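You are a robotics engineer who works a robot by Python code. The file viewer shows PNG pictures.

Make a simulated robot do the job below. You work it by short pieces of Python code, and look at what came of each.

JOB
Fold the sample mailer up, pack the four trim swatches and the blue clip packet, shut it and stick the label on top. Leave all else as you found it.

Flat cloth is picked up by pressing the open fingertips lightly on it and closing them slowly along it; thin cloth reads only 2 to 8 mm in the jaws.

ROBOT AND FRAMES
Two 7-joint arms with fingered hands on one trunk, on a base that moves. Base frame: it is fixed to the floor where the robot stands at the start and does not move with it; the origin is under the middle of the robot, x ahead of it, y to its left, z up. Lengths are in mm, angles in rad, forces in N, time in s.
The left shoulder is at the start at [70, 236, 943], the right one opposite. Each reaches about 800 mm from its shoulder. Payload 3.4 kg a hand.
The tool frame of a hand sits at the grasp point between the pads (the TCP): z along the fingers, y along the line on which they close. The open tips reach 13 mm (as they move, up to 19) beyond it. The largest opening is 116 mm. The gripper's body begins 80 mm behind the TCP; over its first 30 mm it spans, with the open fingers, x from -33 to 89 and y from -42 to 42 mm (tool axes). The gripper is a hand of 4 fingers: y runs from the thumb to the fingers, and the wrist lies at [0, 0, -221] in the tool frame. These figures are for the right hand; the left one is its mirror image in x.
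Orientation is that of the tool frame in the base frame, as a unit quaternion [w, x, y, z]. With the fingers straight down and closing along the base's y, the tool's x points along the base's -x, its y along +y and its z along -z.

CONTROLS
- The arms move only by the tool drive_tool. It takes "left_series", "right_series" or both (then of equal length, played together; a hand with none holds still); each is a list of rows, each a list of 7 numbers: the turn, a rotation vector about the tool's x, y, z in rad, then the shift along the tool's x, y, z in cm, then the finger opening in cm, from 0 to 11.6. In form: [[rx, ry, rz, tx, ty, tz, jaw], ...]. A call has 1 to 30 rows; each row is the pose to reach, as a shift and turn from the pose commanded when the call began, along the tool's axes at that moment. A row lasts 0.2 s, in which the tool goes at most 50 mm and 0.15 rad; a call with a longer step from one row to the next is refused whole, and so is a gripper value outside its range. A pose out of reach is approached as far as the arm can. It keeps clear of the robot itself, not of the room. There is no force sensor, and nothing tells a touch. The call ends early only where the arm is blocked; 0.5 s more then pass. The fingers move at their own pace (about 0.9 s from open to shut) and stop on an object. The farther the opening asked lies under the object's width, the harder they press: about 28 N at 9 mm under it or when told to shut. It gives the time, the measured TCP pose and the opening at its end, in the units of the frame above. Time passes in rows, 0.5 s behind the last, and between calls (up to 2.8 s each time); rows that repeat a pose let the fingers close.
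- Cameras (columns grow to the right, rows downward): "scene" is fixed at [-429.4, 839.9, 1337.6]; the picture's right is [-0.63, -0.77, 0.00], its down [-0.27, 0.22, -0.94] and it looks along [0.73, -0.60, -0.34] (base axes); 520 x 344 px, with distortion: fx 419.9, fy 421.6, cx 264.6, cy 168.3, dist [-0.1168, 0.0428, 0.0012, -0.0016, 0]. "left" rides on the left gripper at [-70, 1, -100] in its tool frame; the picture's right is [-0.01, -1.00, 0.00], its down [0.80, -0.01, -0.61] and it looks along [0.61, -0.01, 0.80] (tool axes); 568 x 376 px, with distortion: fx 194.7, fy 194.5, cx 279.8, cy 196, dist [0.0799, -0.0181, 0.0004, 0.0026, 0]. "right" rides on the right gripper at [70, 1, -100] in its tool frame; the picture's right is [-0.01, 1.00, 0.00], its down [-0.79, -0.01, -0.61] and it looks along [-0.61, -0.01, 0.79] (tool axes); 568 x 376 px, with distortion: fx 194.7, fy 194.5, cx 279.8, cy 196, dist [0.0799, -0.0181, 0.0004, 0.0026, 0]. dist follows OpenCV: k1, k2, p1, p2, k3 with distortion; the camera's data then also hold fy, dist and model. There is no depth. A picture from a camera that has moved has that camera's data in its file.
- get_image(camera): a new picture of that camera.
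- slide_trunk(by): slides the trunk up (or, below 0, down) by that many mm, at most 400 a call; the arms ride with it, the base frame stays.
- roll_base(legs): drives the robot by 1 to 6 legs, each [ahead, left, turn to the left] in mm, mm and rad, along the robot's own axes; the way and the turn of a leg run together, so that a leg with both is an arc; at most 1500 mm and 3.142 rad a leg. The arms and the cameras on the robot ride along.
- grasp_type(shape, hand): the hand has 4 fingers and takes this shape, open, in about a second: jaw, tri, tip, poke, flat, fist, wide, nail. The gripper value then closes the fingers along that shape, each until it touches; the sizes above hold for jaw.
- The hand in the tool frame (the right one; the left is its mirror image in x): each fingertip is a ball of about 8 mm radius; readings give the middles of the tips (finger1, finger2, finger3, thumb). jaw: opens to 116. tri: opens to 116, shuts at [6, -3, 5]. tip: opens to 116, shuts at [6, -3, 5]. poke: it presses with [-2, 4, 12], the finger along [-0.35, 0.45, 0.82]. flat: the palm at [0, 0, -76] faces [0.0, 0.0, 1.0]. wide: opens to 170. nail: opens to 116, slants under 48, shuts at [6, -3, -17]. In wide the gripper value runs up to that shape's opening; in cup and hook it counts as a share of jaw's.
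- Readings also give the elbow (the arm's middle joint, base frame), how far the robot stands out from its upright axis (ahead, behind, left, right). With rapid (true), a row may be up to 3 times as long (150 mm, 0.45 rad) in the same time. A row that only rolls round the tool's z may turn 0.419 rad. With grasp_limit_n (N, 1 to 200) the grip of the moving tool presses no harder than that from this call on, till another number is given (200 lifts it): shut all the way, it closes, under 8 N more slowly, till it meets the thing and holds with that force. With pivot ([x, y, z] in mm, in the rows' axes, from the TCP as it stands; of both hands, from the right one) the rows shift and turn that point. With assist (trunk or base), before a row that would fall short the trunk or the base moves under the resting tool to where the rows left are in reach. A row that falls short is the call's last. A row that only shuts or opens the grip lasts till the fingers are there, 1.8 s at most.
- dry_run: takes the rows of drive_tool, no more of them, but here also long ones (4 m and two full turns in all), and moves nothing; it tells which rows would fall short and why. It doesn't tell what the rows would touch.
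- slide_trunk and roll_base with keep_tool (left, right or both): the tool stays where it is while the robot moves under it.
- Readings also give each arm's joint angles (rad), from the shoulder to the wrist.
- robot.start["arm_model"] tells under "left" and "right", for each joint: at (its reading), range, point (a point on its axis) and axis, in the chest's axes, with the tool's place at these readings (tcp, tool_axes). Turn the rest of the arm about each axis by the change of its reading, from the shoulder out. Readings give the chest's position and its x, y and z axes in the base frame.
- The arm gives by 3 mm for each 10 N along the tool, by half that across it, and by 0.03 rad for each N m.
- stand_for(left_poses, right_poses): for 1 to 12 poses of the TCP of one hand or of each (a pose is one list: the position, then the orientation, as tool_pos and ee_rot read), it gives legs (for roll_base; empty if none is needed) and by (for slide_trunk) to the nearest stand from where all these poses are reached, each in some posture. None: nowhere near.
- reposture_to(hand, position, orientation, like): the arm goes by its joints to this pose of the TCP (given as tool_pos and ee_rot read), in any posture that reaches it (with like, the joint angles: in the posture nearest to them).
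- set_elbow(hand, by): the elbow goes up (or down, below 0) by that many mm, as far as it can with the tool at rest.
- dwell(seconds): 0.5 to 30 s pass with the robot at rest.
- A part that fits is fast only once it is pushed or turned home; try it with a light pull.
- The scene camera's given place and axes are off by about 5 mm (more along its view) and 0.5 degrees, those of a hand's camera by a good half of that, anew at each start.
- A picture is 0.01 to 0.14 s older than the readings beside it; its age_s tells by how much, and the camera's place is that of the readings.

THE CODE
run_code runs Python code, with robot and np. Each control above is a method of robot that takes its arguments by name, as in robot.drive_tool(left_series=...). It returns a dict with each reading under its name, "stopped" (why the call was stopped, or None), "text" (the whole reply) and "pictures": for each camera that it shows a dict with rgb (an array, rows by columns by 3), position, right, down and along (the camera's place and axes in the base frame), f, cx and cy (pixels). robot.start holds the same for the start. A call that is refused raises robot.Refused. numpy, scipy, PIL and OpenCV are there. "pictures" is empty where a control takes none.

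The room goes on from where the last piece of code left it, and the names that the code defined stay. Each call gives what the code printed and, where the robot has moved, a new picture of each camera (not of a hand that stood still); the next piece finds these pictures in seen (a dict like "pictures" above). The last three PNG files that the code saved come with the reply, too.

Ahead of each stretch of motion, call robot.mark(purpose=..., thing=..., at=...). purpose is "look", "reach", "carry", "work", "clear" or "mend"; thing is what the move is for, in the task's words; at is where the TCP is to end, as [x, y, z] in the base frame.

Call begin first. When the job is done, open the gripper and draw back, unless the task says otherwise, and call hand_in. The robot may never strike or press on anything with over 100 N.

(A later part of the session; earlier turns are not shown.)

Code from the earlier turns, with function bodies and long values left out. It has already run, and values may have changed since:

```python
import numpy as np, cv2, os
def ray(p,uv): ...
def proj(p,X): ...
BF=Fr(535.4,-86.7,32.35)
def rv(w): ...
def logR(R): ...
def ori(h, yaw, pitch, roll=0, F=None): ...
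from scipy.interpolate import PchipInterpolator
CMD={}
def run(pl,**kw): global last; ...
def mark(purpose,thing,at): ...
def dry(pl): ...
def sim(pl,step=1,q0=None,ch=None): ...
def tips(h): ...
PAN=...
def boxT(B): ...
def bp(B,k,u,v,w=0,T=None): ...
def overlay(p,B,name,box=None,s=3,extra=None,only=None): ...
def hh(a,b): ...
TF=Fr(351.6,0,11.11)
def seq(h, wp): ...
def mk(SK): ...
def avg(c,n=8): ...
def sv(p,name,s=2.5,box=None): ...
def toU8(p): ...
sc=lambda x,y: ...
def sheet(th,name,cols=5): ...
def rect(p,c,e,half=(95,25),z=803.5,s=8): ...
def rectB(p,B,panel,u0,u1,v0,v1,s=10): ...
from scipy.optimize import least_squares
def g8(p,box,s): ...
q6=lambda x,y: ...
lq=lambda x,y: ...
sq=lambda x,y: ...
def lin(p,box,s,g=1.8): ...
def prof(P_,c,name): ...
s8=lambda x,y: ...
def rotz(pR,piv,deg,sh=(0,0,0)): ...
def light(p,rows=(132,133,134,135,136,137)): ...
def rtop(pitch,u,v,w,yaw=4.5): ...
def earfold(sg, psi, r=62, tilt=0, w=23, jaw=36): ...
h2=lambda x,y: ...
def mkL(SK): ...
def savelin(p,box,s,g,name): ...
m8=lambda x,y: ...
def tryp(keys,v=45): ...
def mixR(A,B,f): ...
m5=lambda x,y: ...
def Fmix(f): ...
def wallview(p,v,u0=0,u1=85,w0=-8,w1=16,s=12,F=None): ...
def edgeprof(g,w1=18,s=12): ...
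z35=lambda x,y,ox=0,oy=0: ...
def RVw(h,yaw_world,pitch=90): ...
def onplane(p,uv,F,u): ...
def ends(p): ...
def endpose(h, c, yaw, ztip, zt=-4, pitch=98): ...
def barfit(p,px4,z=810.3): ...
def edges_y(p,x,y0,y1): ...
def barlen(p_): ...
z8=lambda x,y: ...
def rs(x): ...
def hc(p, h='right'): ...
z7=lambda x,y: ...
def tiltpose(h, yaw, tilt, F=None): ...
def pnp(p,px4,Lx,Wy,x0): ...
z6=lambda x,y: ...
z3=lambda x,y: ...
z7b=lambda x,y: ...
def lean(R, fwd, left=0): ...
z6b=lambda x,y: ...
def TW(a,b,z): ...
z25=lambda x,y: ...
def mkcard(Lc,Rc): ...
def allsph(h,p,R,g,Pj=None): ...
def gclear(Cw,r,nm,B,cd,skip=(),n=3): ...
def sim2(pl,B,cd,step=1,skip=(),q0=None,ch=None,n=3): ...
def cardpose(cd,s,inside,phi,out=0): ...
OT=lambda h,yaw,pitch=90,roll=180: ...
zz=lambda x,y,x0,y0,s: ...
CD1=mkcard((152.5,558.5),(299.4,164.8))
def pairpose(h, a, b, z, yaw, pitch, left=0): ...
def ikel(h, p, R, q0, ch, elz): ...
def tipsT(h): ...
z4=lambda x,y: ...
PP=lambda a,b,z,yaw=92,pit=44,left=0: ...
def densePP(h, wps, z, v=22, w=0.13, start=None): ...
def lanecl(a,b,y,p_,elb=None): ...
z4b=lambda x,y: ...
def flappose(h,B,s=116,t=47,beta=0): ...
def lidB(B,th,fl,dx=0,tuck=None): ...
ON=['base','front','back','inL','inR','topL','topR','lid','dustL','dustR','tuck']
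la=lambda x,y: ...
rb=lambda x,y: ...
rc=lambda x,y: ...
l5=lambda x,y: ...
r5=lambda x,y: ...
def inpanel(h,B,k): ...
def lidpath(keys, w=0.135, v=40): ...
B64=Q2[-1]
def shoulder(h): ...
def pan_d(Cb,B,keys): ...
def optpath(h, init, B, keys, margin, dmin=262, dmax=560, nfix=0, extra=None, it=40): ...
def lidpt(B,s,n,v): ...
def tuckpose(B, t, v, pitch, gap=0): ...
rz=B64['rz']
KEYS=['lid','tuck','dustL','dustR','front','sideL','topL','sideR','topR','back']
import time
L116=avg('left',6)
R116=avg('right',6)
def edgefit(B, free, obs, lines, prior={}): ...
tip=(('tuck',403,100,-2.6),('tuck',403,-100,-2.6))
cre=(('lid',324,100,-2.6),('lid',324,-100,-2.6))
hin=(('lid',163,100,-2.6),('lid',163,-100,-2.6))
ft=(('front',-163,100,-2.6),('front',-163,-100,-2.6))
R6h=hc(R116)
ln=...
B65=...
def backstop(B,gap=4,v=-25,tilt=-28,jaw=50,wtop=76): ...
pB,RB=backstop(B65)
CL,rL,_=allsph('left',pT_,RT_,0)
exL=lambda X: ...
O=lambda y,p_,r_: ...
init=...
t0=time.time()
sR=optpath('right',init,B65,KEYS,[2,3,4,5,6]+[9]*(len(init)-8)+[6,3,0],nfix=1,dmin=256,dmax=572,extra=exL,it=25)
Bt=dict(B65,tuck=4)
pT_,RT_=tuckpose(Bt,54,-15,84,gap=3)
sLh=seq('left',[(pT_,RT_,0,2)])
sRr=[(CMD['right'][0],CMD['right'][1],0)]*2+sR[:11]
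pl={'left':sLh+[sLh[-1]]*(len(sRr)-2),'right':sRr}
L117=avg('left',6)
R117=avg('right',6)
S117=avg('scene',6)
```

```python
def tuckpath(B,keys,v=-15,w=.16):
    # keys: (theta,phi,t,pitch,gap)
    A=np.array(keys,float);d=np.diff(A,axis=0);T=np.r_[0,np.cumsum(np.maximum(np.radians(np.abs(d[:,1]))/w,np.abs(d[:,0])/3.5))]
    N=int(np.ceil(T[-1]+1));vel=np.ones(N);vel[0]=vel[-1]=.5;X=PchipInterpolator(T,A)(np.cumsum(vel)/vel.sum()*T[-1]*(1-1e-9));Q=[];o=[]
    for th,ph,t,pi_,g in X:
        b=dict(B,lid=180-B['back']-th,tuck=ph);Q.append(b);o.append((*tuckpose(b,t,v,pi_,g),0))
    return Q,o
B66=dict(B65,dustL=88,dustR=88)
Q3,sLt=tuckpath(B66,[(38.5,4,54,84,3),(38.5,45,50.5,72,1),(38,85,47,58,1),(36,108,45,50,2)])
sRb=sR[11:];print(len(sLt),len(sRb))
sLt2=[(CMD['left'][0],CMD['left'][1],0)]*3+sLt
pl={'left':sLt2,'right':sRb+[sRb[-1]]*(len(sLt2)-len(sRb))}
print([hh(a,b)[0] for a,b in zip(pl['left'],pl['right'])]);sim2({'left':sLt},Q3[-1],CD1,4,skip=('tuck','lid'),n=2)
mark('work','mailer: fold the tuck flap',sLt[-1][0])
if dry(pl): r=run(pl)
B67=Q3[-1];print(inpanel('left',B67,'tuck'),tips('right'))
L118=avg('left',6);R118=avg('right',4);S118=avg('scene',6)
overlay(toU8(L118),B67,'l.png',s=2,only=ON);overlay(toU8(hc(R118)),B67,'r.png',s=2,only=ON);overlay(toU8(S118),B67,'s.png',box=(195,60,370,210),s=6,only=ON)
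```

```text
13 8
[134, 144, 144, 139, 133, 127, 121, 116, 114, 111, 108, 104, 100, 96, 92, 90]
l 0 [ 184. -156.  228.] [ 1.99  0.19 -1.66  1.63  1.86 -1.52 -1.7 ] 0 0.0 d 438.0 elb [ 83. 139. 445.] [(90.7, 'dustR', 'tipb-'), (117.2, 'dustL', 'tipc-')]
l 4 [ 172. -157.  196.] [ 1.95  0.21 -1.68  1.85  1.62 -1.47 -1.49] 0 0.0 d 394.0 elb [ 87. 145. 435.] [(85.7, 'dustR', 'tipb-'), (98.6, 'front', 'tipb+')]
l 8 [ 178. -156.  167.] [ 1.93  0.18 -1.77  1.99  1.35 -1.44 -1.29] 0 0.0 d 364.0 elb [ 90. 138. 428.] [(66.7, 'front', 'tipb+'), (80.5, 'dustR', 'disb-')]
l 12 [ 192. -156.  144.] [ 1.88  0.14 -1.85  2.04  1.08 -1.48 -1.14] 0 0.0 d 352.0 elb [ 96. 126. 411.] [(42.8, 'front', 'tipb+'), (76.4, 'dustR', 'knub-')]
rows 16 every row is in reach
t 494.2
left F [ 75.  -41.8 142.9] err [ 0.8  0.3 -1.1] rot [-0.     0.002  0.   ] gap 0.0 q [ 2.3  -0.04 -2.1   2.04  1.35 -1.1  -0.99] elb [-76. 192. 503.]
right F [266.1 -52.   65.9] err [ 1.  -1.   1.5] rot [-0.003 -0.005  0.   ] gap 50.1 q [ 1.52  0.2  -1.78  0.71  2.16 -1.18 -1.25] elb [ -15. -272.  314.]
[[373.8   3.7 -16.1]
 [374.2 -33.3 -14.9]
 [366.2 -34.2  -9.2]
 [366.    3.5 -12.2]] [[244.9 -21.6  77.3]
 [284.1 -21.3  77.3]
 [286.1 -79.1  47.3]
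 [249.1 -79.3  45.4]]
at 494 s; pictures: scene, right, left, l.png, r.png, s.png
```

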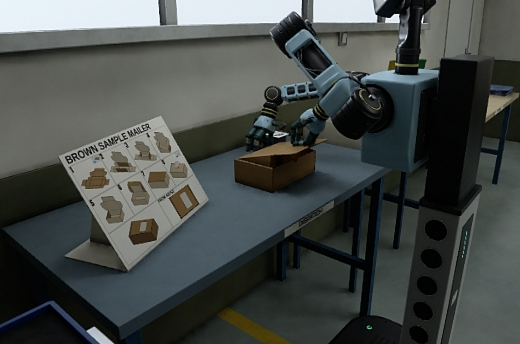

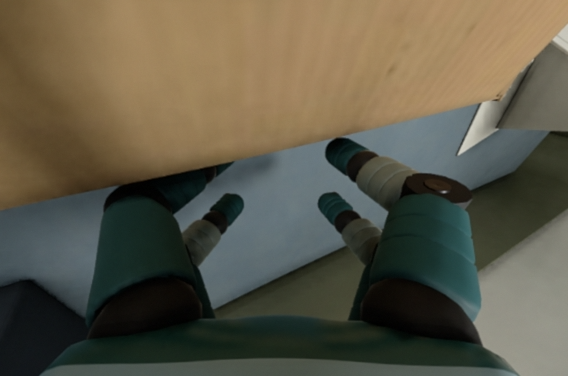

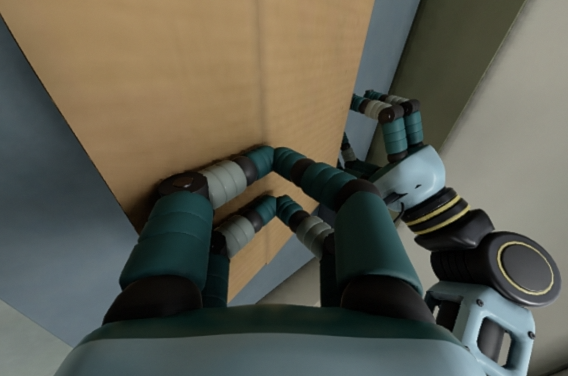

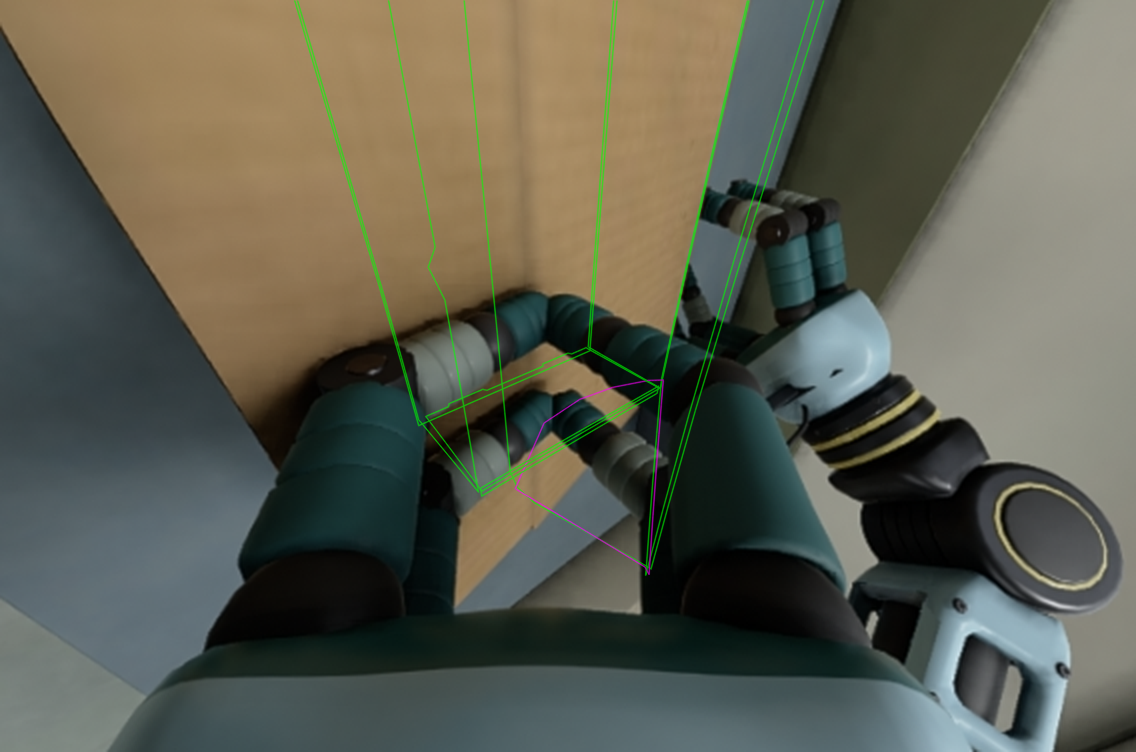

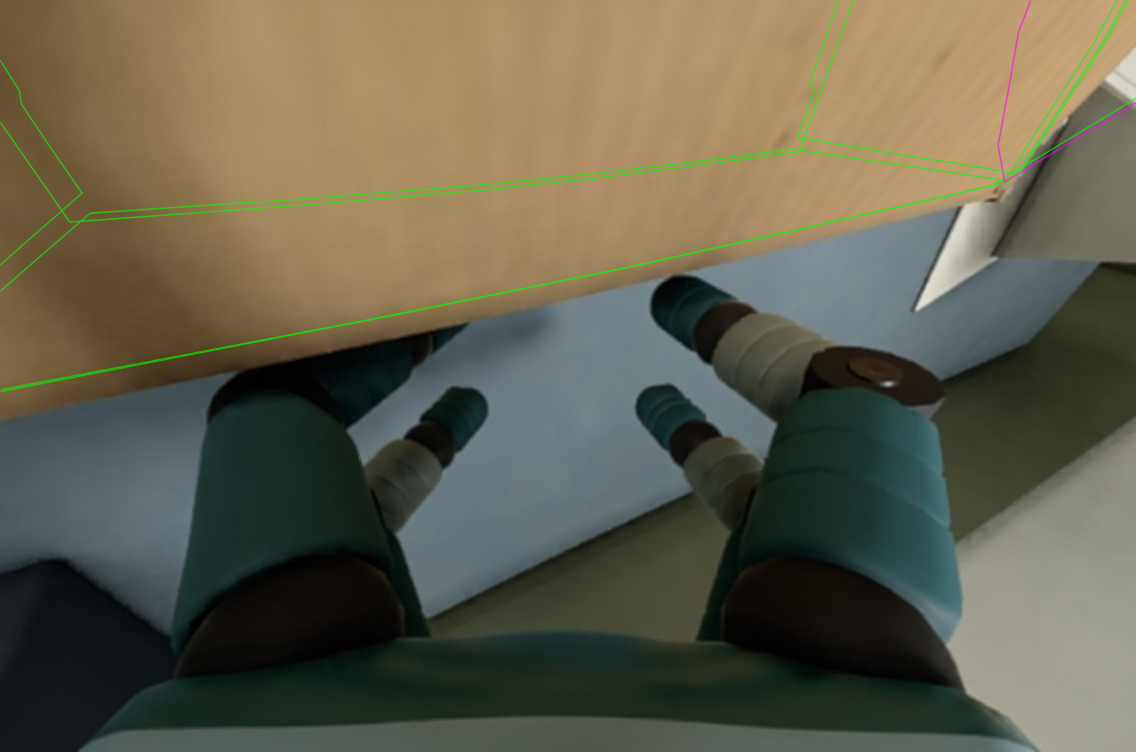

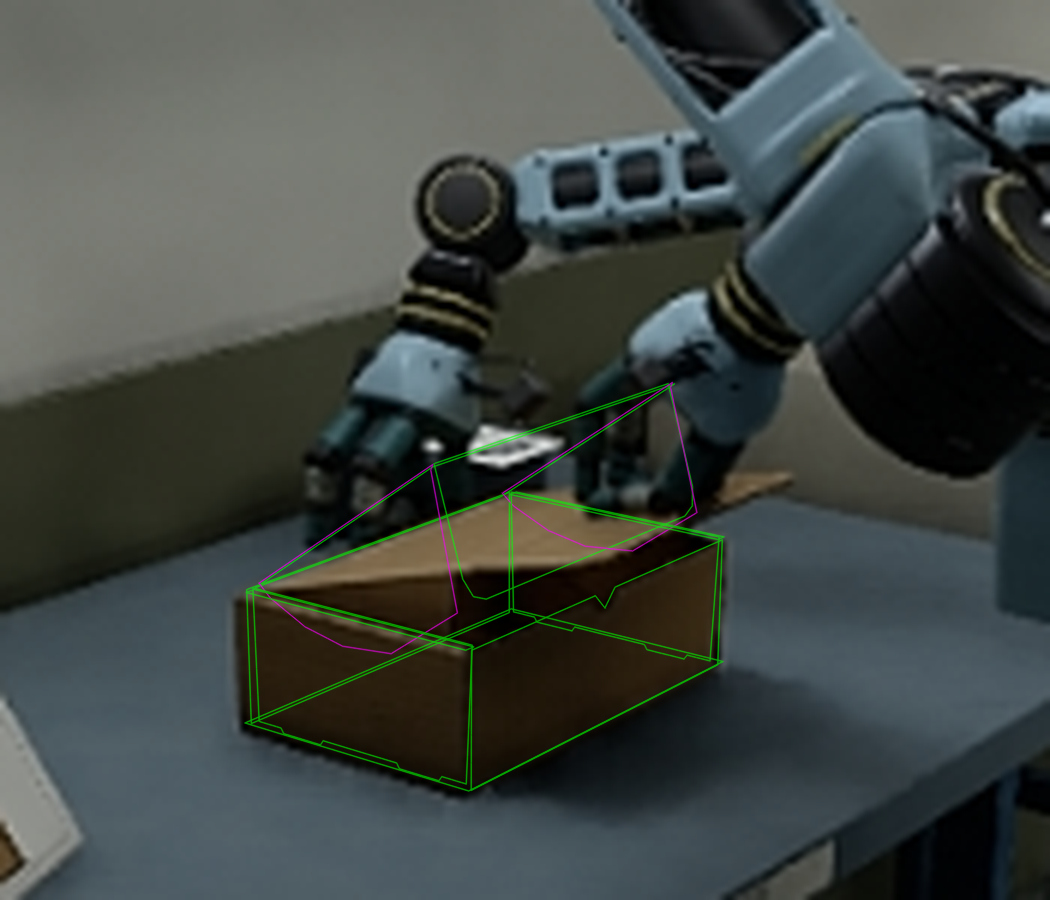

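```python
ln=[(L118,*tip,h2(3,30)),(L118,*tip,h2(240,410)),(L118,*cre,h2(516,10)),(L118,*cre,h2(529,270)),(L118,*hin,h2(749,2)),(L118,*hin,h2(690,250))]
B68=edgefit(dict(B66,lid=73,tuck=4),['x','lid','tuck','rz'],[(L118,('lid',324,-119,-2.6),h2(535,528))],ln,{'x':2,'rz':1})
print('theta',180-B68['back']-B68['lid'],inpanel('left',B68,'tuck'))
overlay(toU8(S118),B68,'s.png',box=(195,90,370,210),s=6,only=ON)
```

```text
{'x': 147.9, 'lid': 75.3, 'tuck': -6.5, 'rz': 1.2} res [ 0.4  0.4 -0.1  0.1  0.3 -1.1  1.1  1.4]
theta 15.360569552645643 [[330.8   3.5  -8.1]
 [329.5 -33.5  -7.9]
 [324.3 -34.3 -16.2]
 [327.5   3.3 -16.2]]
at 494 s; pictures: s.png
```

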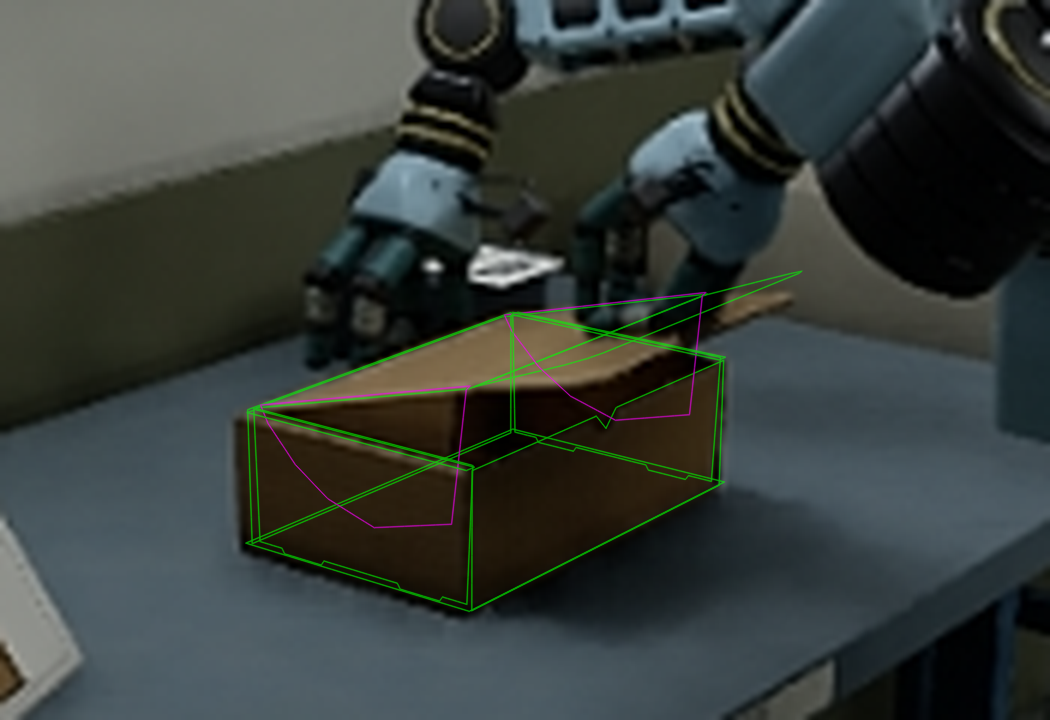

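```python
from scipy.optimize import brentq
B68=dict(B66,x=148.7,rz=1.25)
def st(B,th,ph,dx=0): return dict(B,lid=180-B['back']-th,tuck=ph,x=B['x']+dx)
def fulc(B,th):
    F=bp(B,'front',-163,0,-2.6)
    def g(ph):
        Rk,tk=boxT(st(B,th,ph))['tuck'];return ((F-tk)@Rk)[2]
    ph=brentq(g,-30,125);Rk,tk=boxT(st(B,th,ph))['tuck'];return ph,((F-tk)@Rk)[0]-324
for th in(1,2,3,4,6,8,11,15,20,25,28,30,32): print(th,np.round(fulc(B68,th),1),bp(st(B68,th,fulc(B68,th)[0]),'tuck',403,0,-2.6).round(1))
print(bp(B68,'front',-163,0,-2.6),bp(B68,'front',-163,0,0),bp(B68,'lid',164,0,-1.3))
```

```text
1 [23.   6.9] [ -2.  -28.7  59.7]
2 [41.4  8.8] [  9.9 -28.4  41.7]
3 [53.3 11.1] [ 20.5 -28.2  33.7]
4 [61.3 13.6] [ 28.3 -28.   30.7]
6 [71.2 18.9] [ 38.3 -27.8  30.8]
8 [77.3 24.4] [ 44.  -27.7  34.1]
11 [83.1 32.7] [ 49.1 -27.6  41. ]
15 [88.4 43.9] [ 53.3 -27.5  51.4]
20 [93.2 57.8] [ 57.2 -27.4  64.8]
25 [97.1 71.7] [ 61.1 -27.3  78.2]
28 [99.2 80. ] [ 63.7 -27.3  86.1]
30 [100.5  85.5] [ 65.5 -27.2  91.3]
32 [101.8  90.9] [ 67.5 -27.2  96.4]
[ 65.8071658  -27.21665815  84.30033799] [ 68.40651733 -27.1599401   84.28790229] [231.62598001 -23.59847875  85.28959291]
at 494 s; pictures: none, as the robot has not moved
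```

```python
def tuckpath2(B,keys,v=-15,vmax=16,w=.12):
    # keys: (theta,phi,t,pitch,gap,dx)
    A=np.array(keys,float);P=[tuckpose(st(B,k[0],k[1],k[5]),k[2],v,k[3],k[4]) for k in A]
    T=np.r_[0,np.cumsum([max(np.linalg.norm(a[0]-b[0])/vmax,np.linalg.norm(logR(a[1].T@b[1]))/w) for a,b in zip(P,P[1:])])]
    N=int(np.ceil(T[-1]+1));vel=np.ones(N);vel[0]=vel[-1]=.5;X=PchipInterpolator(T,A)(np.cumsum(vel)/vel.sum()*T[-1]*(1-1e-9))
    Q=[st(B,k[0],k[1],k[5]) for k in X];return Q,[(*tuckpose(b,k[2],v,k[3],k[4]),0) for b,k in zip(Q,X)]
Bc_=st(B68,16.5,8);print(inpanel('left',Bc_,'tuck'),BF.l(CMD['left'][0]),BF.l(tuckpose(Bc_,4,-15,50,4)[0]))
Q4,sLt=tuckpath2(B68,[(16.5,8,4,50,4,0),(16.5,8,30,61,7,0),(15,8,58,68,5,0),(8,12,58,65,2.5,0),(1.7,24,58,59,2.5,0),(2.2,42,56,52,2.5,1),(4,60,54,45,2.5,2.5),(8,76,53,40,2.5,3),(15,87,52,40,2.5,3)])
for b,x in zip(Q4,sLt): print(round(180-b['back']-b['lid'],1),round(b['tuck']),BF.l(x[0]).round(),gclear(*allsph('left',*x),b,None,n=2))
mark('work','mailer: fold the tuck flap',sLt[-1][0])
pl={'left':sLt}
if dry(pl): r=run(pl)
B69=Q4[-1];print(inpanel('left',B69,'tuck'),tips('right'))
L119=avg('left',6);S119=avg('scene',6)
overlay(toU8(L119),B69,'l.png',s=2,only=['lid','tuck','front']);overlay(toU8(S119),B69,'s.png',box=(195,90,370,210),s=6,only=['lid','tuck','front','sideL'])
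```

```text
[[330.3   3.7  -6.2]
 [329.1 -33.4  -5.7]
 [322.1 -34.2 -12.6]
 [325.2   3.4 -13.3]] [ 74.2405063  -42.10796656 144.01431286] [ 73.44954264 -42.05347134 148.80192683]
16.5 8 [ 66. -42. 152.] [(0.3, 'tuck', 'tipc+'), (11.9, 'lid', 'tipc+')]
16.5 8 [ 51. -43. 156.] [(2.5, 'tuck', 'tipc+'), (22.0, 'lid', 'tipc-')]
16.1 8 [ 32. -43. 157.] [(2.5, 'tuck', 'tipc+'), (36.4, 'lid', 'tipc-')]
15.0 8 [ 20. -43. 153.] [(1.6, 'tuck', 'tipb+'), (46.0, 'lid', 'tipc-')]
12.1 9 [ 16. -43. 140.] [(0.5, 'tuck', 'tipb+'), (45.3, 'lid', 'tipc-')]
8.3 12 [ 13. -43. 122.] [(0.1, 'tuck', 'tipc+'), (44.7, 'lid', 'tipb-')]
4.9 15 [ 11. -43. 105.] [(0.7, 'tuck', 'tipc+'), (41.9, 'front', 'tipb-')]
2.1 21 [ 11. -43.  89.] [(1.5, 'tuck', 'tipc+'), (38.1, 'front', 'tipb-')]
1.9 33 [ 14. -43.  76.] [(2.5, 'tuck', 'tipc+'), (34.9, 'front', 'tipc-')]
2.8 51 [ 25. -43.  65.] [(2.1, 'tuck', 'tipb-'), (26.0, 'front', 'tipb-')]
6.4 71 [ 38. -43.  63.] [(0.8, 'tuck', 'tipb-'), (13.7, 'front', 'tipb-')]
12.1 84 [ 47. -43.  76.] [(-0.0, 'tuck', 'tipb-'), (5.0, 'front', 'tipb-')]
15.0 87 [ 49. -43.  84.] [(0.0, 'tuck', 'tipb-'), (3.7, 'front', 'tipb-')]
rows 13 every row is in reach
t 497.4
left F [ 48.2 -44.9  83.7] err [-0.7 -2.2 -0.6] rot [-0.001 -0.001 -0.003] gap 0.0 q [ 2.04 -0.18 -2.16  2.1   0.98 -1.39 -0.66] elb [-45. 155. 440.]
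right F [266.5 -52.8  67.1] err [ 1.4 -1.8  2.7] rot [-0.001 -0.004  0.002] gap 50.1 q [ 1.52  0.2  -1.78  0.69  2.16 -1.18 -1.26] elb [ -15. -271.  312.]
[[381.3   1.3 -17.3]
 [380.3 -36.2 -16.3]
 [372.7 -36.8 -12. ]
 [373.    1.  -14.8]] [[245.6 -21.7  77.4]
 [284.4 -22.   78.5]
 [286.5 -79.8  48.4]
 [249.5 -80.1  46.6]]
at 497 s; pictures: scene, left, l.png, s.png
```

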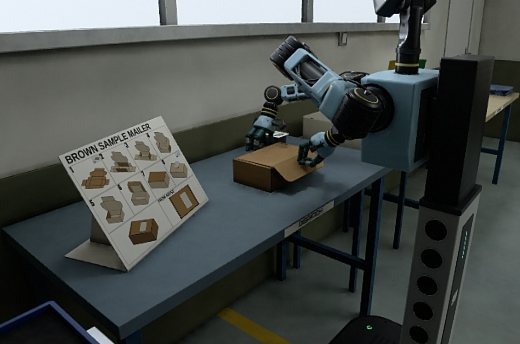

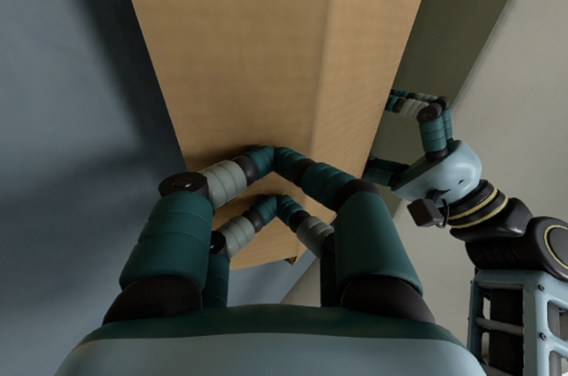

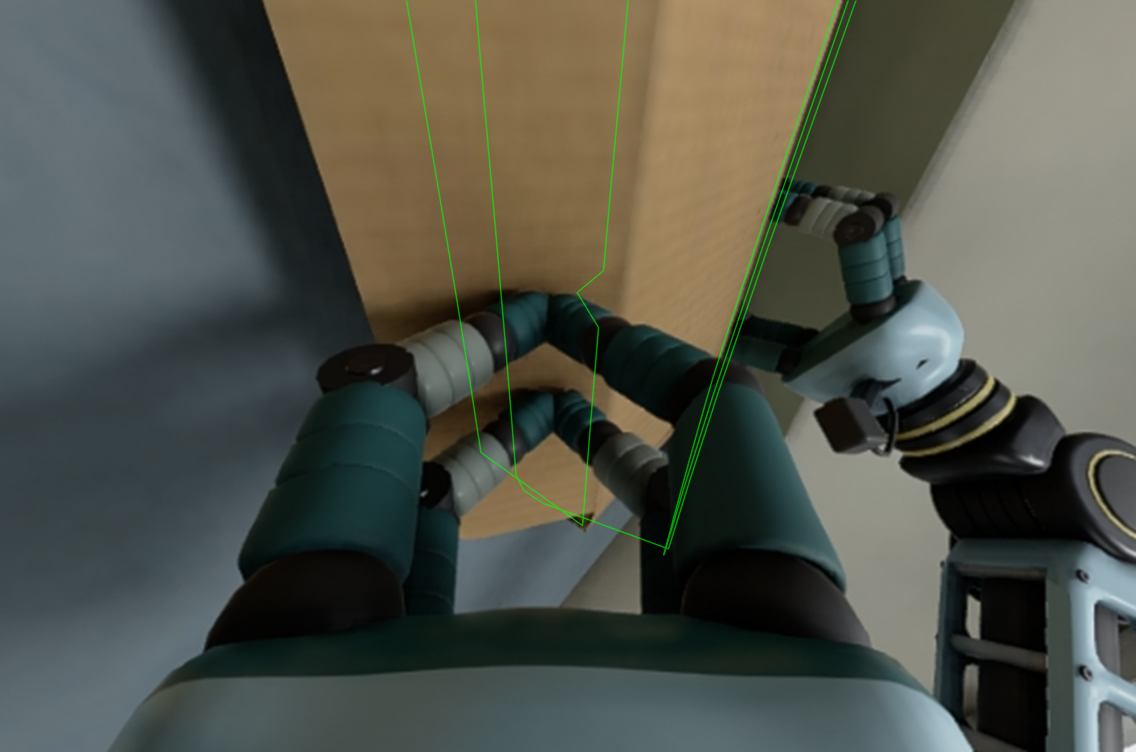

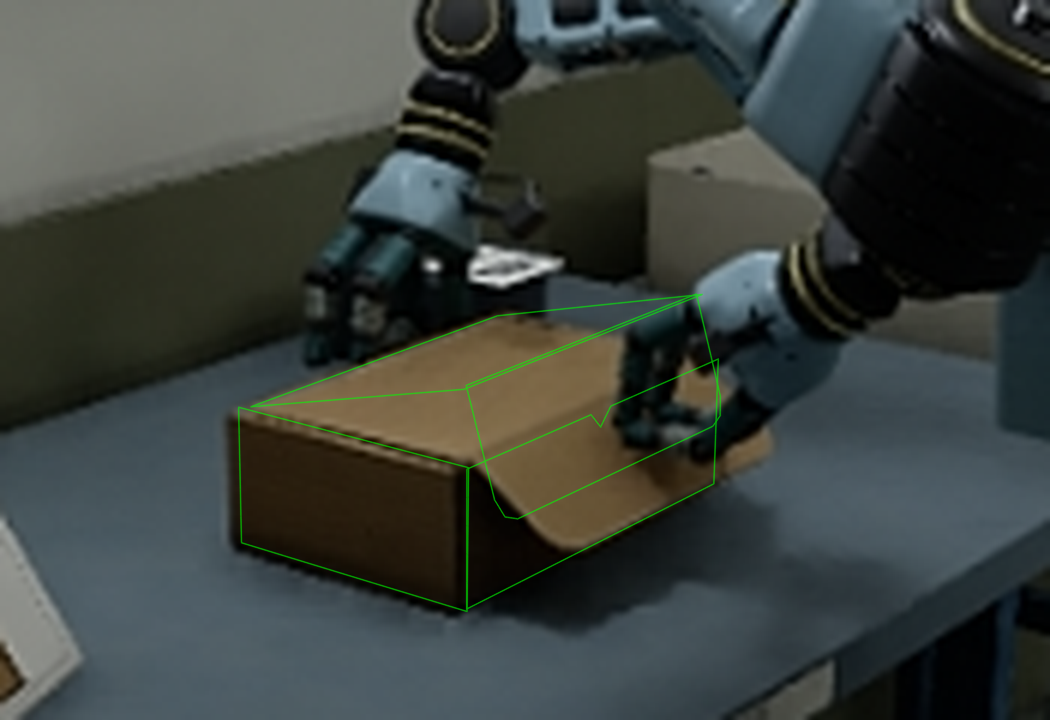

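```python
ln=[(L119,*tip,h2(263,3)),(L119,*tip,h2(371,335)),(L119,*cre,h2(661,10)),(L119,*cre,h2(621,300)),(L119,*hin,h2(838,2)),(L119,*hin,h2(730,335))]
s6=lambda x,y:zz(x,y,195,90,6)
def soff(p,d):
    q=dict(p);q['cx']=p['cx']+d[0];q['cy']=p['cy']+d[1];return q
B70=edgefit(st(B68,3,38,3),['x','lid','tuck','rz','y'],[(L119,('front',-163,-130,-2.6),h2(585,530)),(S119,('front',-163,130,-2.6),s6(465,470)),(S119,('back',164,130,-2.6),s6(228,415)),(S119,('tuck',400,110,-1.3),s6(556,545)),(S119,('lid',324,119,-1.3),s6(484,457))],ln,{'x':3,'rz':1,'y':2})
print('theta',180-B70['back']-B70['lid'],inpanel('left',B70,'tuck'))
savelin(S119,(225,135,335,200),10,1.8,'s.png');overlay(toU8(L119),B70,'l.png',s=2,only=['lid','tuck','front'])
```

```text
{'x': 153.7, 'lid': 89.6, 'tuck': 39.2, 'rz': 1.3, 'y': -25.6} res [-1.9 -0.3 -0.1  0.   0.9 -1.2  1.7  2.1 -2.7 -0.2 -0.5  0.5 -0.3  0.6  2.   0.4]
theta 1.0428860492603604 [[354.    1.5 -10.8]
 [352.7 -36.  -10.6]
 [343.9 -36.5 -11.2]
 [345.7   1.2 -13.4]]
at 497 s; pictures: s.png, l.png
```

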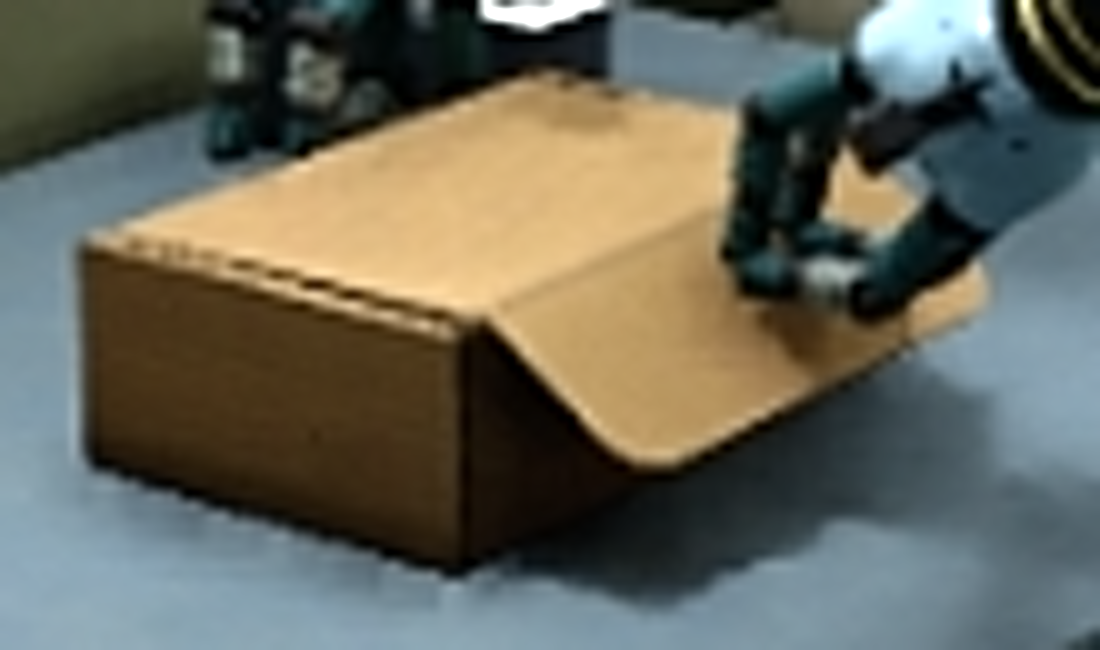

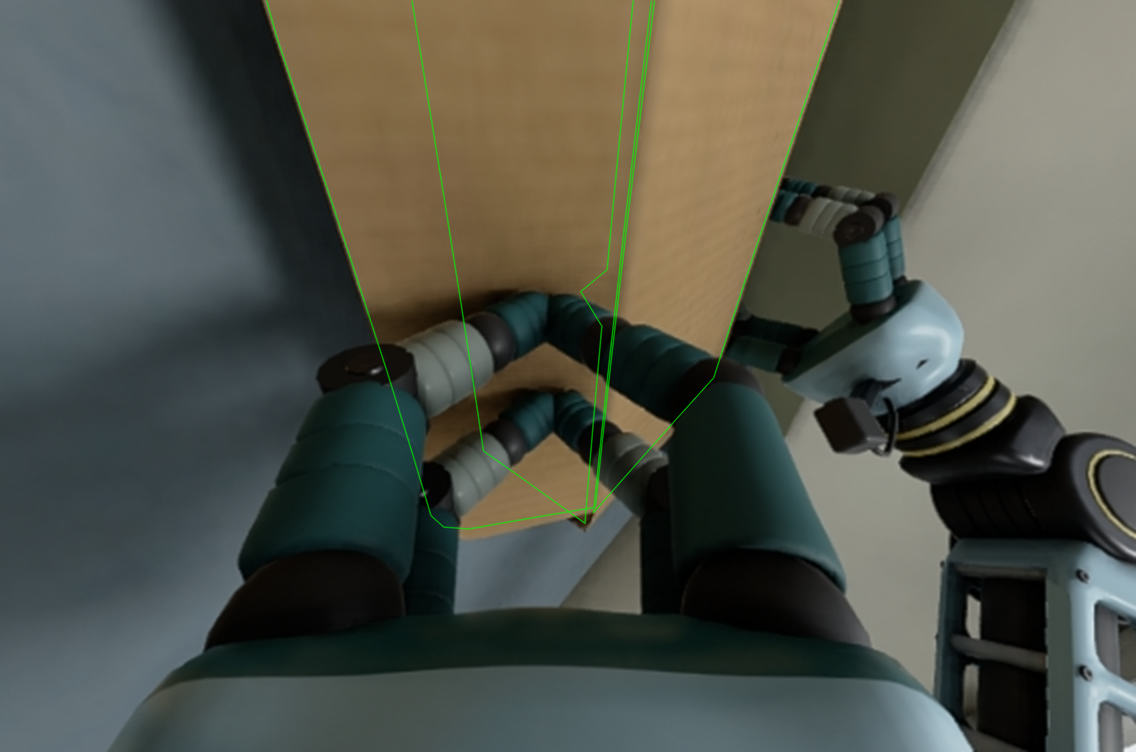

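```python
B71=dict(B68,x=153.5,rz=1.3,y=-25.5)
def hookpose(B,t,v,dl,roll=360,gap=0):
    # the camera-side pair of the shut left hand on the tuck's outer face; dl: the hand is flatter than the face's normal by so much
    pit=90+(180-B['back']-B['lid'])-B['tuck']-dl;R=ori('left',B['rz'],pit,roll)
    return BF.w(bp(B,'tuck',324+t,v,-2.6-8-gap))-R@np.array([-19,0,5]),R
def hookpath(B,keys,vmax=14,w=.125,ease=True):
    # keys: (theta,phi,t,v,delta,roll,gap)
    A=np.array(keys,float);P=[hookpose(st(B,*k[:2]),*k[2:]) for k in A]
    T=np.r_[0,np.cumsum([max(np.linalg.norm(a[0]-b[0])/vmax,np.linalg.norm(logR(a[1].T@b[1]))/w) for a,b in zip(P,P[1:])])]
    N=int(np.ceil(T[-1]+1));vel=np.ones(N);vel[0]=vel[-1]=.5;X=PchipInterpolator(T,A)(np.cumsum(vel)/vel.sum()*T[-1]*(1-1e-9))
    Q=[st(B,*k[:2]) for k in X];return Q,[(*hookpose(b,*k[2:]),0) for b,k in zip(Q,X)]
def steps(h,s):
    pp_=[CMD[h]]+s;return max(round(float(np.linalg.norm(logR(a[1].T@b[1]))),3) for a,b in zip(pp_,pp_[1:])),max(round(float(np.linalg.norm(a[0]-b[0]))) for a,b in zip(pp_,pp_[1:]))
b0=st(B71,1,39);print(BF.l(hookpose(b0,25,4,12,270,1)[0]),BF.l(CMD['left'][0]))
Q5,sH=hookpath(B71,[(1,39,25,4,12,270,1),(1,39,42,-8,-2,305,2),(1,39,58,-18,4,345,1.5),(1,39,58,-20,18,360,.5),(1,39,56,-20,31,360,0)],w=.128)
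print(steps('left',sH))
for b,x in zip(Q5,sH): print(BF.l(x[0]).round(),gclear(*allsph('left',*x),b,None,n=3))
sim({'left':sH},4);dry({'left':sH})
```

```text
[ 46.96610888 -42.92145404  84.02088987] [ 48.85226753 -42.65564602  84.26054813]
(0.136, 5)
[ 45. -44.  82.] [(-0.6, 'tuck', 'tipb+'), (9.4, 'front', 'tipc-'), (14.1, 'lid', 'tipc-')]
[ 41. -46.  80.] [(-0.0, 'tuck', 'tipb+'), (11.5, 'front', 'tipc-'), (16.7, 'lid', 'tipc-')]
[ 37. -48.  77.] [(0.8, 'tuck', 'tipb+'), (13.2, 'front', 'tipc-'), (19.6, 'lid', 'tipc-')]
[ 33. -50.  74.] [(1.8, 'tuck', 'tipb+'), (15.7, 'front', 'tipc-'), (22.5, 'lid', 'disc-')]
[ 29. -51.  71.] [(1.8, 'tuck', 'tipc-'), (18.4, 'front', 'tipc-'), (25.1, 'lid', 'disc-')]
[ 25. -52.  68.] [(1.8, 'tuck', 'tipc-'), (21.1, 'front', 'tipc-'), (28.2, 'lid', 'disc-')]
[ 21. -53.  65.] [(1.8, 'tuck', 'tipc-'), (24.2, 'front', 'tipc-'), (32.0, 'lid', 'disc-')]
[ 17. -53.  62.] [(1.8, 'tuck', 'tipc-'), (27.7, 'front', 'tipc-'), (36.4, 'lid', 'disc-')]
[ 13. -53.  58.] [(1.8, 'tuck', 'tipc-'), (31.1, 'front', 'tipc-'), (34.4, 'table', 'tipb+')]
[ 10. -53.  56.] [(1.7, 'tuck', 'tipc+'), (30.9, 'table', 'tipb+'), (34.0, 'front', 'tipc-')]
[  8. -52.  53.] [(1.5, 'tuck', 'tipc+'), (28.4, 'table', 'tipb+'), (36.1, 'front', 'tipc-')]
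[  8. -51.  52.] [(1.3, 'tuck', 'tipc+'), (26.8, 'table', 'tipb+'), (37.0, 'front', 'tipc-')]
[  8. -50.  50.] [(1.0, 'tuck', 'tipc+'), (24.7, 'table', 'tipb+'), (37.5, 'front', 'tipc-')]
[ 10. -49.  48.] [(0.7, 'tuck', 'tipc+'), (22.4, 'table', 'tipb+'), (37.8, 'front', 'tipc-')]
[ 11. -49.  47.] [(0.4, 'tuck', 'tipc+'), (20.1, 'table', 'tipb+'), (37.6, 'front', 'tipc+')]
[ 14. -49.  45.] [(0.1, 'tuck', 'tipc-'), (18.4, 'table', 'tipb+'), (36.5, 'front', 'tipc-')]
[ 16. -49.  45.] [(0.0, 'tuck', 'tipc+'), (17.8, 'table', 'tipb+'), (35.9, 'front', 'tipc+')]
left 0 [ 45. -44.  82.] [ 1.82 -0.04 -2.05  2.09  0.86 -1.54 -0.88] 0 0.0 d 340.0 elb [-18. 193. 389.]
left 4 [ 29. -51.  71.] [ 1.71  0.04 -1.94  2.06  0.97 -1.51 -1.5 ] 0 0.0 d 348.0 elb [-12. 213. 364.]
left 8 [ 13. -53.  58.] [ 1.73 -0.03 -1.99  2.07  0.95 -1.51 -1.89] 0 0.0 d 344.0 elb [-14. 196. 366.]
left 12 [  8. -50.  50.] [ 1.75 -0.15 -2.1   2.09  0.85 -1.59 -2.17] 0 0.0 d 340.0 elb [-20. 164. 369.]
left 16 [ 16. -49.  45.] [ 1.5  -0.27 -2.27  1.98  0.45 -1.96 -2.22] 0 0.0 d 365.0 elb [-29. 136. 300.]
rows 17 every row is in reach
at 497 s; pictures: scene
```

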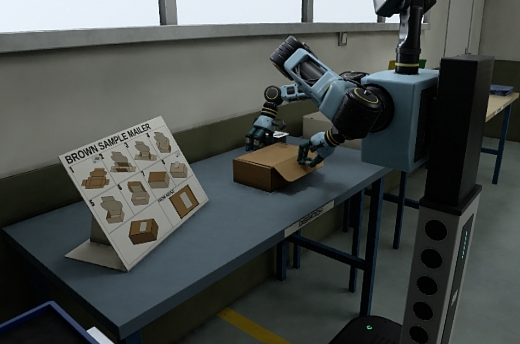

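```python
def hookpose(B,t,v,dl,roll=360,gap=0,yw=0):
    pit=90+(180-B['back']-B['lid'])-B['tuck']-dl;R=ori('left',B['rz'],pit,roll);up=-ori('left',B['rz'],pit,0)[:,0];R=rv(up*np.radians(yw))@R
    return BF.w(bp(B,'tuck',324+t,v,-2.6-8-gap-4.5*abs(np.sin(np.radians(yw)))))-R@np.array([-19,0,5]),R
Q5,sH=hookpath(B71,[(1,39,25,4,12,270,1,0),(1,39,42,-8,-2,305,2,-3),(1,39,58,-18,4,345,1.5,-10),(1,39,58,-20,18,360,.5,-17),(1,39,56,-20,31,360,0,-20)],w=.128)
Q6,sU=hookpath(B71,[(1,39,56,-20,31,360,0,-20),(3,41,51,-20,31,360,0,-20),(8,48,51,-20,31,360,0,-20),(18,65,51,-20,30,360,0,-20),(28,82,51,-20,29,360,0,-20),(37,95,51,-20,27,360,0,-20)])
print(steps('left',sH),len(sH),len(sU))
for b,x in list(zip(Q5,sH))[::2]+list(zip(Q6,sU)): print(BF.l(x[0]).round(),gclear(*allsph('left',*x),b,None,n=3))
sim({'left':sH+sU},3);dry({'left':sH+sU})
```

```text
(0.142, 6) 17 8
[ 45. -44.  82.] [(-0.5, 'tuck', 'tipb+'), (9.5, 'front', 'tipc-'), (14.2, 'lid', 'tipc-')]
[ 36. -48.  77.] [(1.4, 'tuck', 'tipc+'), (13.6, 'front', 'tipc-'), (20.0, 'lid', 'tipc-')]
[ 27. -51.  71.] [(2.1, 'tuck', 'tipc-'), (19.2, 'front', 'tipc-'), (26.1, 'lid', 'disc-')]
[ 19. -52.  65.] [(2.0, 'tuck', 'tipc+'), (25.6, 'front', 'tipc-'), (33.6, 'lid', 'disc-')]
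[ 11. -52.  59.] [(1.5, 'tuck', 'tipc+'), (32.9, 'front', 'tipc-'), (34.7, 'table', 'tipb+')]
[  7. -51.  54.] [(0.9, 'tuck', 'tipc+'), (28.8, 'table', 'tipb+'), (37.8, 'front', 'tipc-')]
[  8. -49.  51.] [(0.2, 'tuck', 'tipc+'), (24.6, 'table', 'tipb+'), (37.9, 'front', 'tipc+')]
[ 10. -47.  48.] [(-0.5, 'tuck', 'tipc+'), (20.0, 'table', 'tipb+'), (36.4, 'front', 'tipc+')]
[ 15. -47.  46.] [(-0.8, 'tuck', 'tipc+'), (18.0, 'table', 'tipb+'), (34.3, 'front', 'tipc+')]
[ 18. -47.  53.] [(-0.8, 'tuck', 'tipc+'), (24.4, 'table', 'tipb+'), (30.7, 'front', 'tipc+')]
[ 21. -47.  65.] [(-0.8, 'tuck', 'tipc+'), (28.3, 'front', 'tipc+'), (37.4, 'table', 'tipb+')]
[ 27. -47.  78.] [(-0.8, 'tuck', 'tipc+'), (25.1, 'front', 'tipc+'), (41.4, 'lid', 'tipc+')]
[ 35. -46.  90.] [(-0.8, 'tuck', 'tipc+'), (25.1, 'front', 'tipb+'), (41.3, 'lid', 'tipc+')]
[ 43. -46. 100.] [(-0.8, 'tuck', 'tipc+'), (15.1, 'front', 'tipb+'), (41.2, 'lid', 'tipc+')]
[ 53. -46. 110.] [(-0.9, 'tuck', 'tipc+'), (6.6, 'front', 'tipb+'), (41.1, 'lid', 'tipc+')]
[ 62. -46. 121.] [(-0.9, 'tuck', 'tipc+'), (9.0, 'front', 'tipb+'), (41.1, 'lid', 'tipc+')]
[ 67. -46. 126.] [(-0.9, 'tuck', 'tipc+'), (13.7, 'front', 'tipb+'), (41.2, 'lid', 'tipc+')]
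left 0 [ 45. -44.  82.] [ 1.82 -0.04 -2.05  2.09  0.86 -1.54 -0.89] 0 0.0 d 339.0 elb [-18. 193. 389.]
left 3 [ 32. -50.  74.] [ 1.71  0.07 -1.94  2.09  0.92 -1.5  -1.4 ] 0 0.0 d 341.0 elb [-12. 221. 363.]
left 6 [ 19. -52.  65.] [ 1.7   0.08 -1.95  2.12  0.89 -1.47 -1.74] 0 0.0 d 332.0 elb [-11. 224. 359.]
left 9 [  8. -52.  56.] [ 1.71  0.06 -2.03  2.19  0.77 -1.45 -2.01] 0 0.0 d 316.0 elb [-11. 220. 360.]
left 12 [  8. -49.  51.] [ 1.72  0.03 -2.16  2.26  0.53 -1.48 -2.18] 0 0.0 d 300.0 elb [-12. 214. 361.]
left 15 [ 13. -47.  47.] [ 1.48  0.06 -2.29  2.23  0.   -1.72 -2.36] 0 0.0 d 308.0 elb [-13. 224. 292.]
left 18 [ 21. -47.  65.] [ 1.37  0.16 -2.23  2.23 -0.19 -1.75 -2.54] 0 0.0 d 307.0 elb [-20. 252. 264.]
left 21 [ 43. -46. 100.] [ 1.37  0.2  -2.22  2.21 -0.35 -1.79 -2.64] 0 0.0 d 312.0 elb [-21. 260. 264.]
left 24 [ 67. -46. 126.] [ 1.44  0.22 -2.2   2.2  -0.35 -1.75 -2.66] 0 0.0 d 314.0 elb [-18. 267. 282.]
rows 25 every row is in reach
at 497 s; pictures: scene
```

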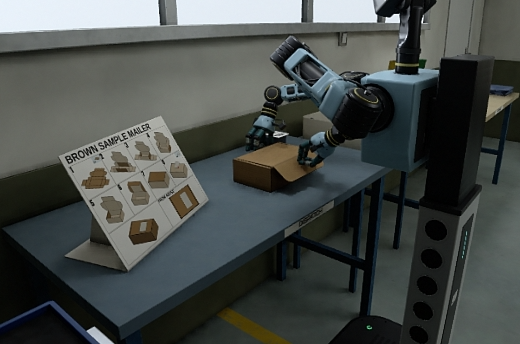

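```python
mark('mend','mailer: take the tuck flap by its free edge',sH[-1][0])
r=run({'left':sH})
print(inpanel('left',b0,'tuck'))
L120=avg('left',6);S120=avg('scene',10)
savelin(S120,(225,135,335,205),10,1.8,'s.png');overlay(toU8(L120),b0,'l.png',s=2,only=['lid','tuck','front'])
```

```text
t 501.5
left F [ 13.3 -48.1  44.5] err [-1.6 -1.2 -1.6] rot [-0.003  0.    -0.002] gap 0.0 q [ 1.71 -0.22 -2.46  2.21  0.19 -1.74 -2.03] elb [-24. 149. 345.]
right F [266.2 -52.   66. ] err [ 1.1 -1.   1.6] rot [-0.001 -0.005 -0.   ] gap 50.2 q [ 1.52  0.2  -1.78  0.7   2.16 -1.19 -1.25] elb [ -15. -270.  314.]
[[382.4 -15.5 -11. ]
 [414.5 -17.2   8.3]
 [415.9 -25.7   7. ]
 [384.5 -23.4 -14.2]]
at 501 s; pictures: scene, left, s.png, l.png
```

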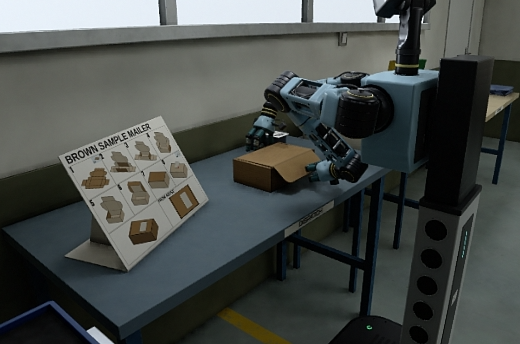

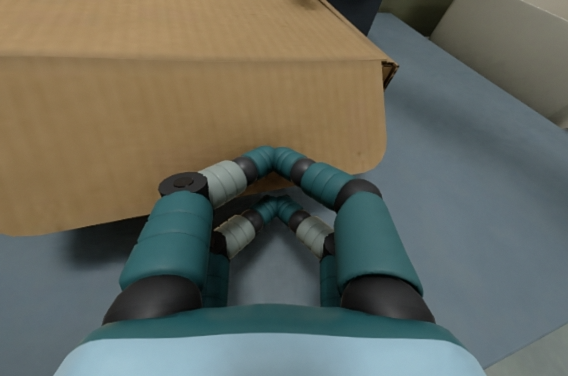

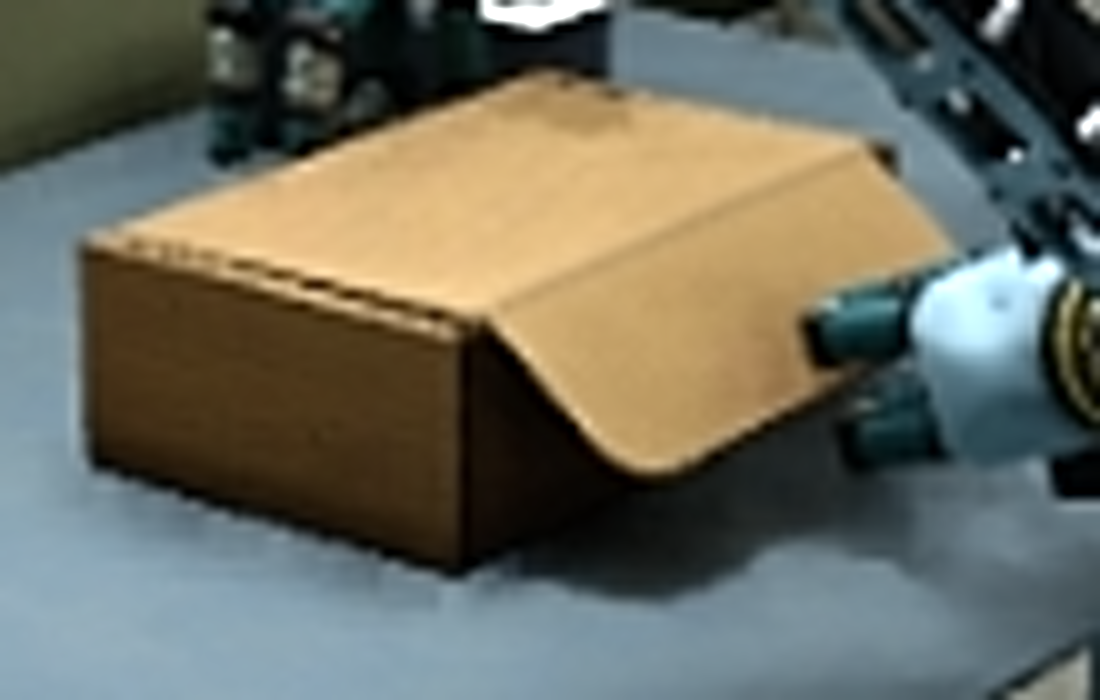

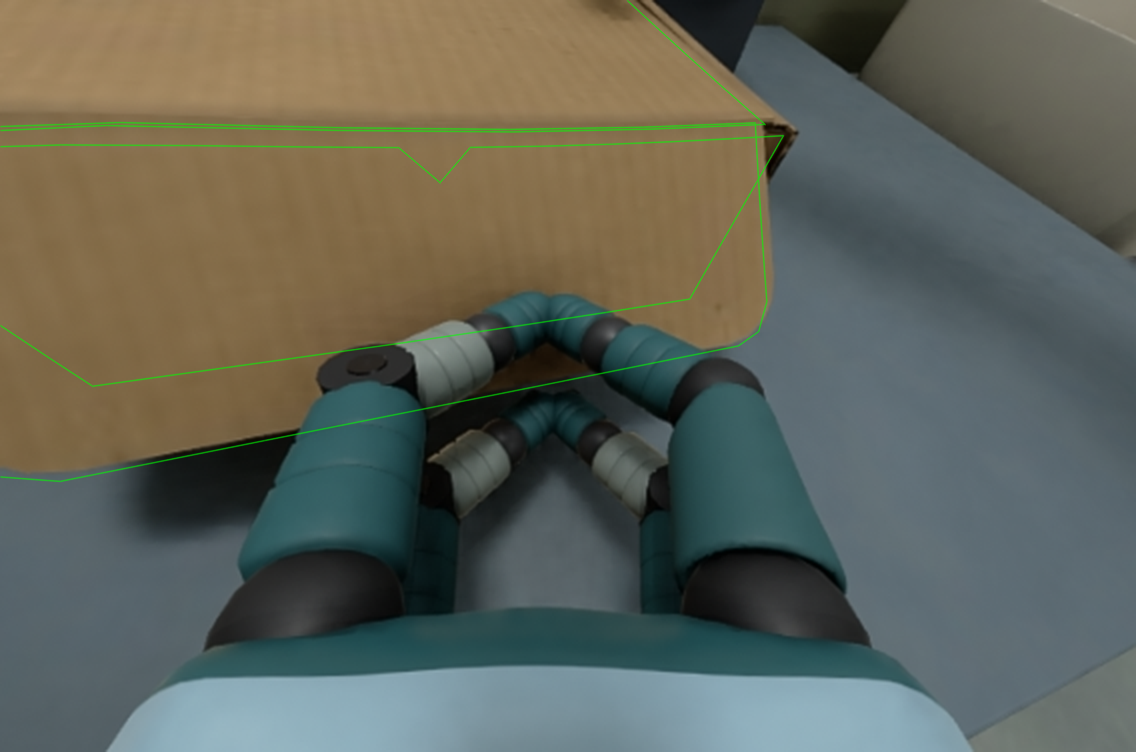

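```python
Q6,sU=hookpath(B71,[(1,39,56,-20,31,360,0,-20),(3,41,50,-20,31,360,0,-20),(8,48,49.5,-20,31,360,0,-20),(18,65,49.5,-20,30,360,0,-20)],vmax=12)
mark('work','mailer: raise the lid by the tuck flap and fold the tuck',sU[-1][0])
r=run({'left':sU});B72=Q6[-1]
print(inpanel('left',B72,'tuck'))
L121=avg('left',6);S121=avg('scene',10)
savelin(S121,(225,125,335,205),10,1.8,'s.png');overlay(toU8(L121),B72,'l.png',s=2,only=['lid','tuck','front'])
```

```text
t 503.1
left F [ 32.4 -47.6  86.6] err [-1.8 -1.1 -1.9] rot [-0.001 -0.002 -0.003] gap 0.0 q [ 1.7  -0.14 -2.41  2.23  0.07 -1.84 -2.18] elb [-20. 171. 348.]
right F [267.5 -51.9  66.6] err [ 2.4 -0.9  2.2] rot [-0.001 -0.007 -0.   ] gap 50.3 q [ 1.52  0.2  -1.78  0.69  2.16 -1.18 -1.26] elb [ -15. -269.  314.]
[[376.3 -15.5 -11.4]
 [408.6 -17.    7.4]
 [410.  -25.6   6.1]
 [378.4 -23.3 -14.6]]
at 503 s; pictures: scene, left, s.png, l.png
```

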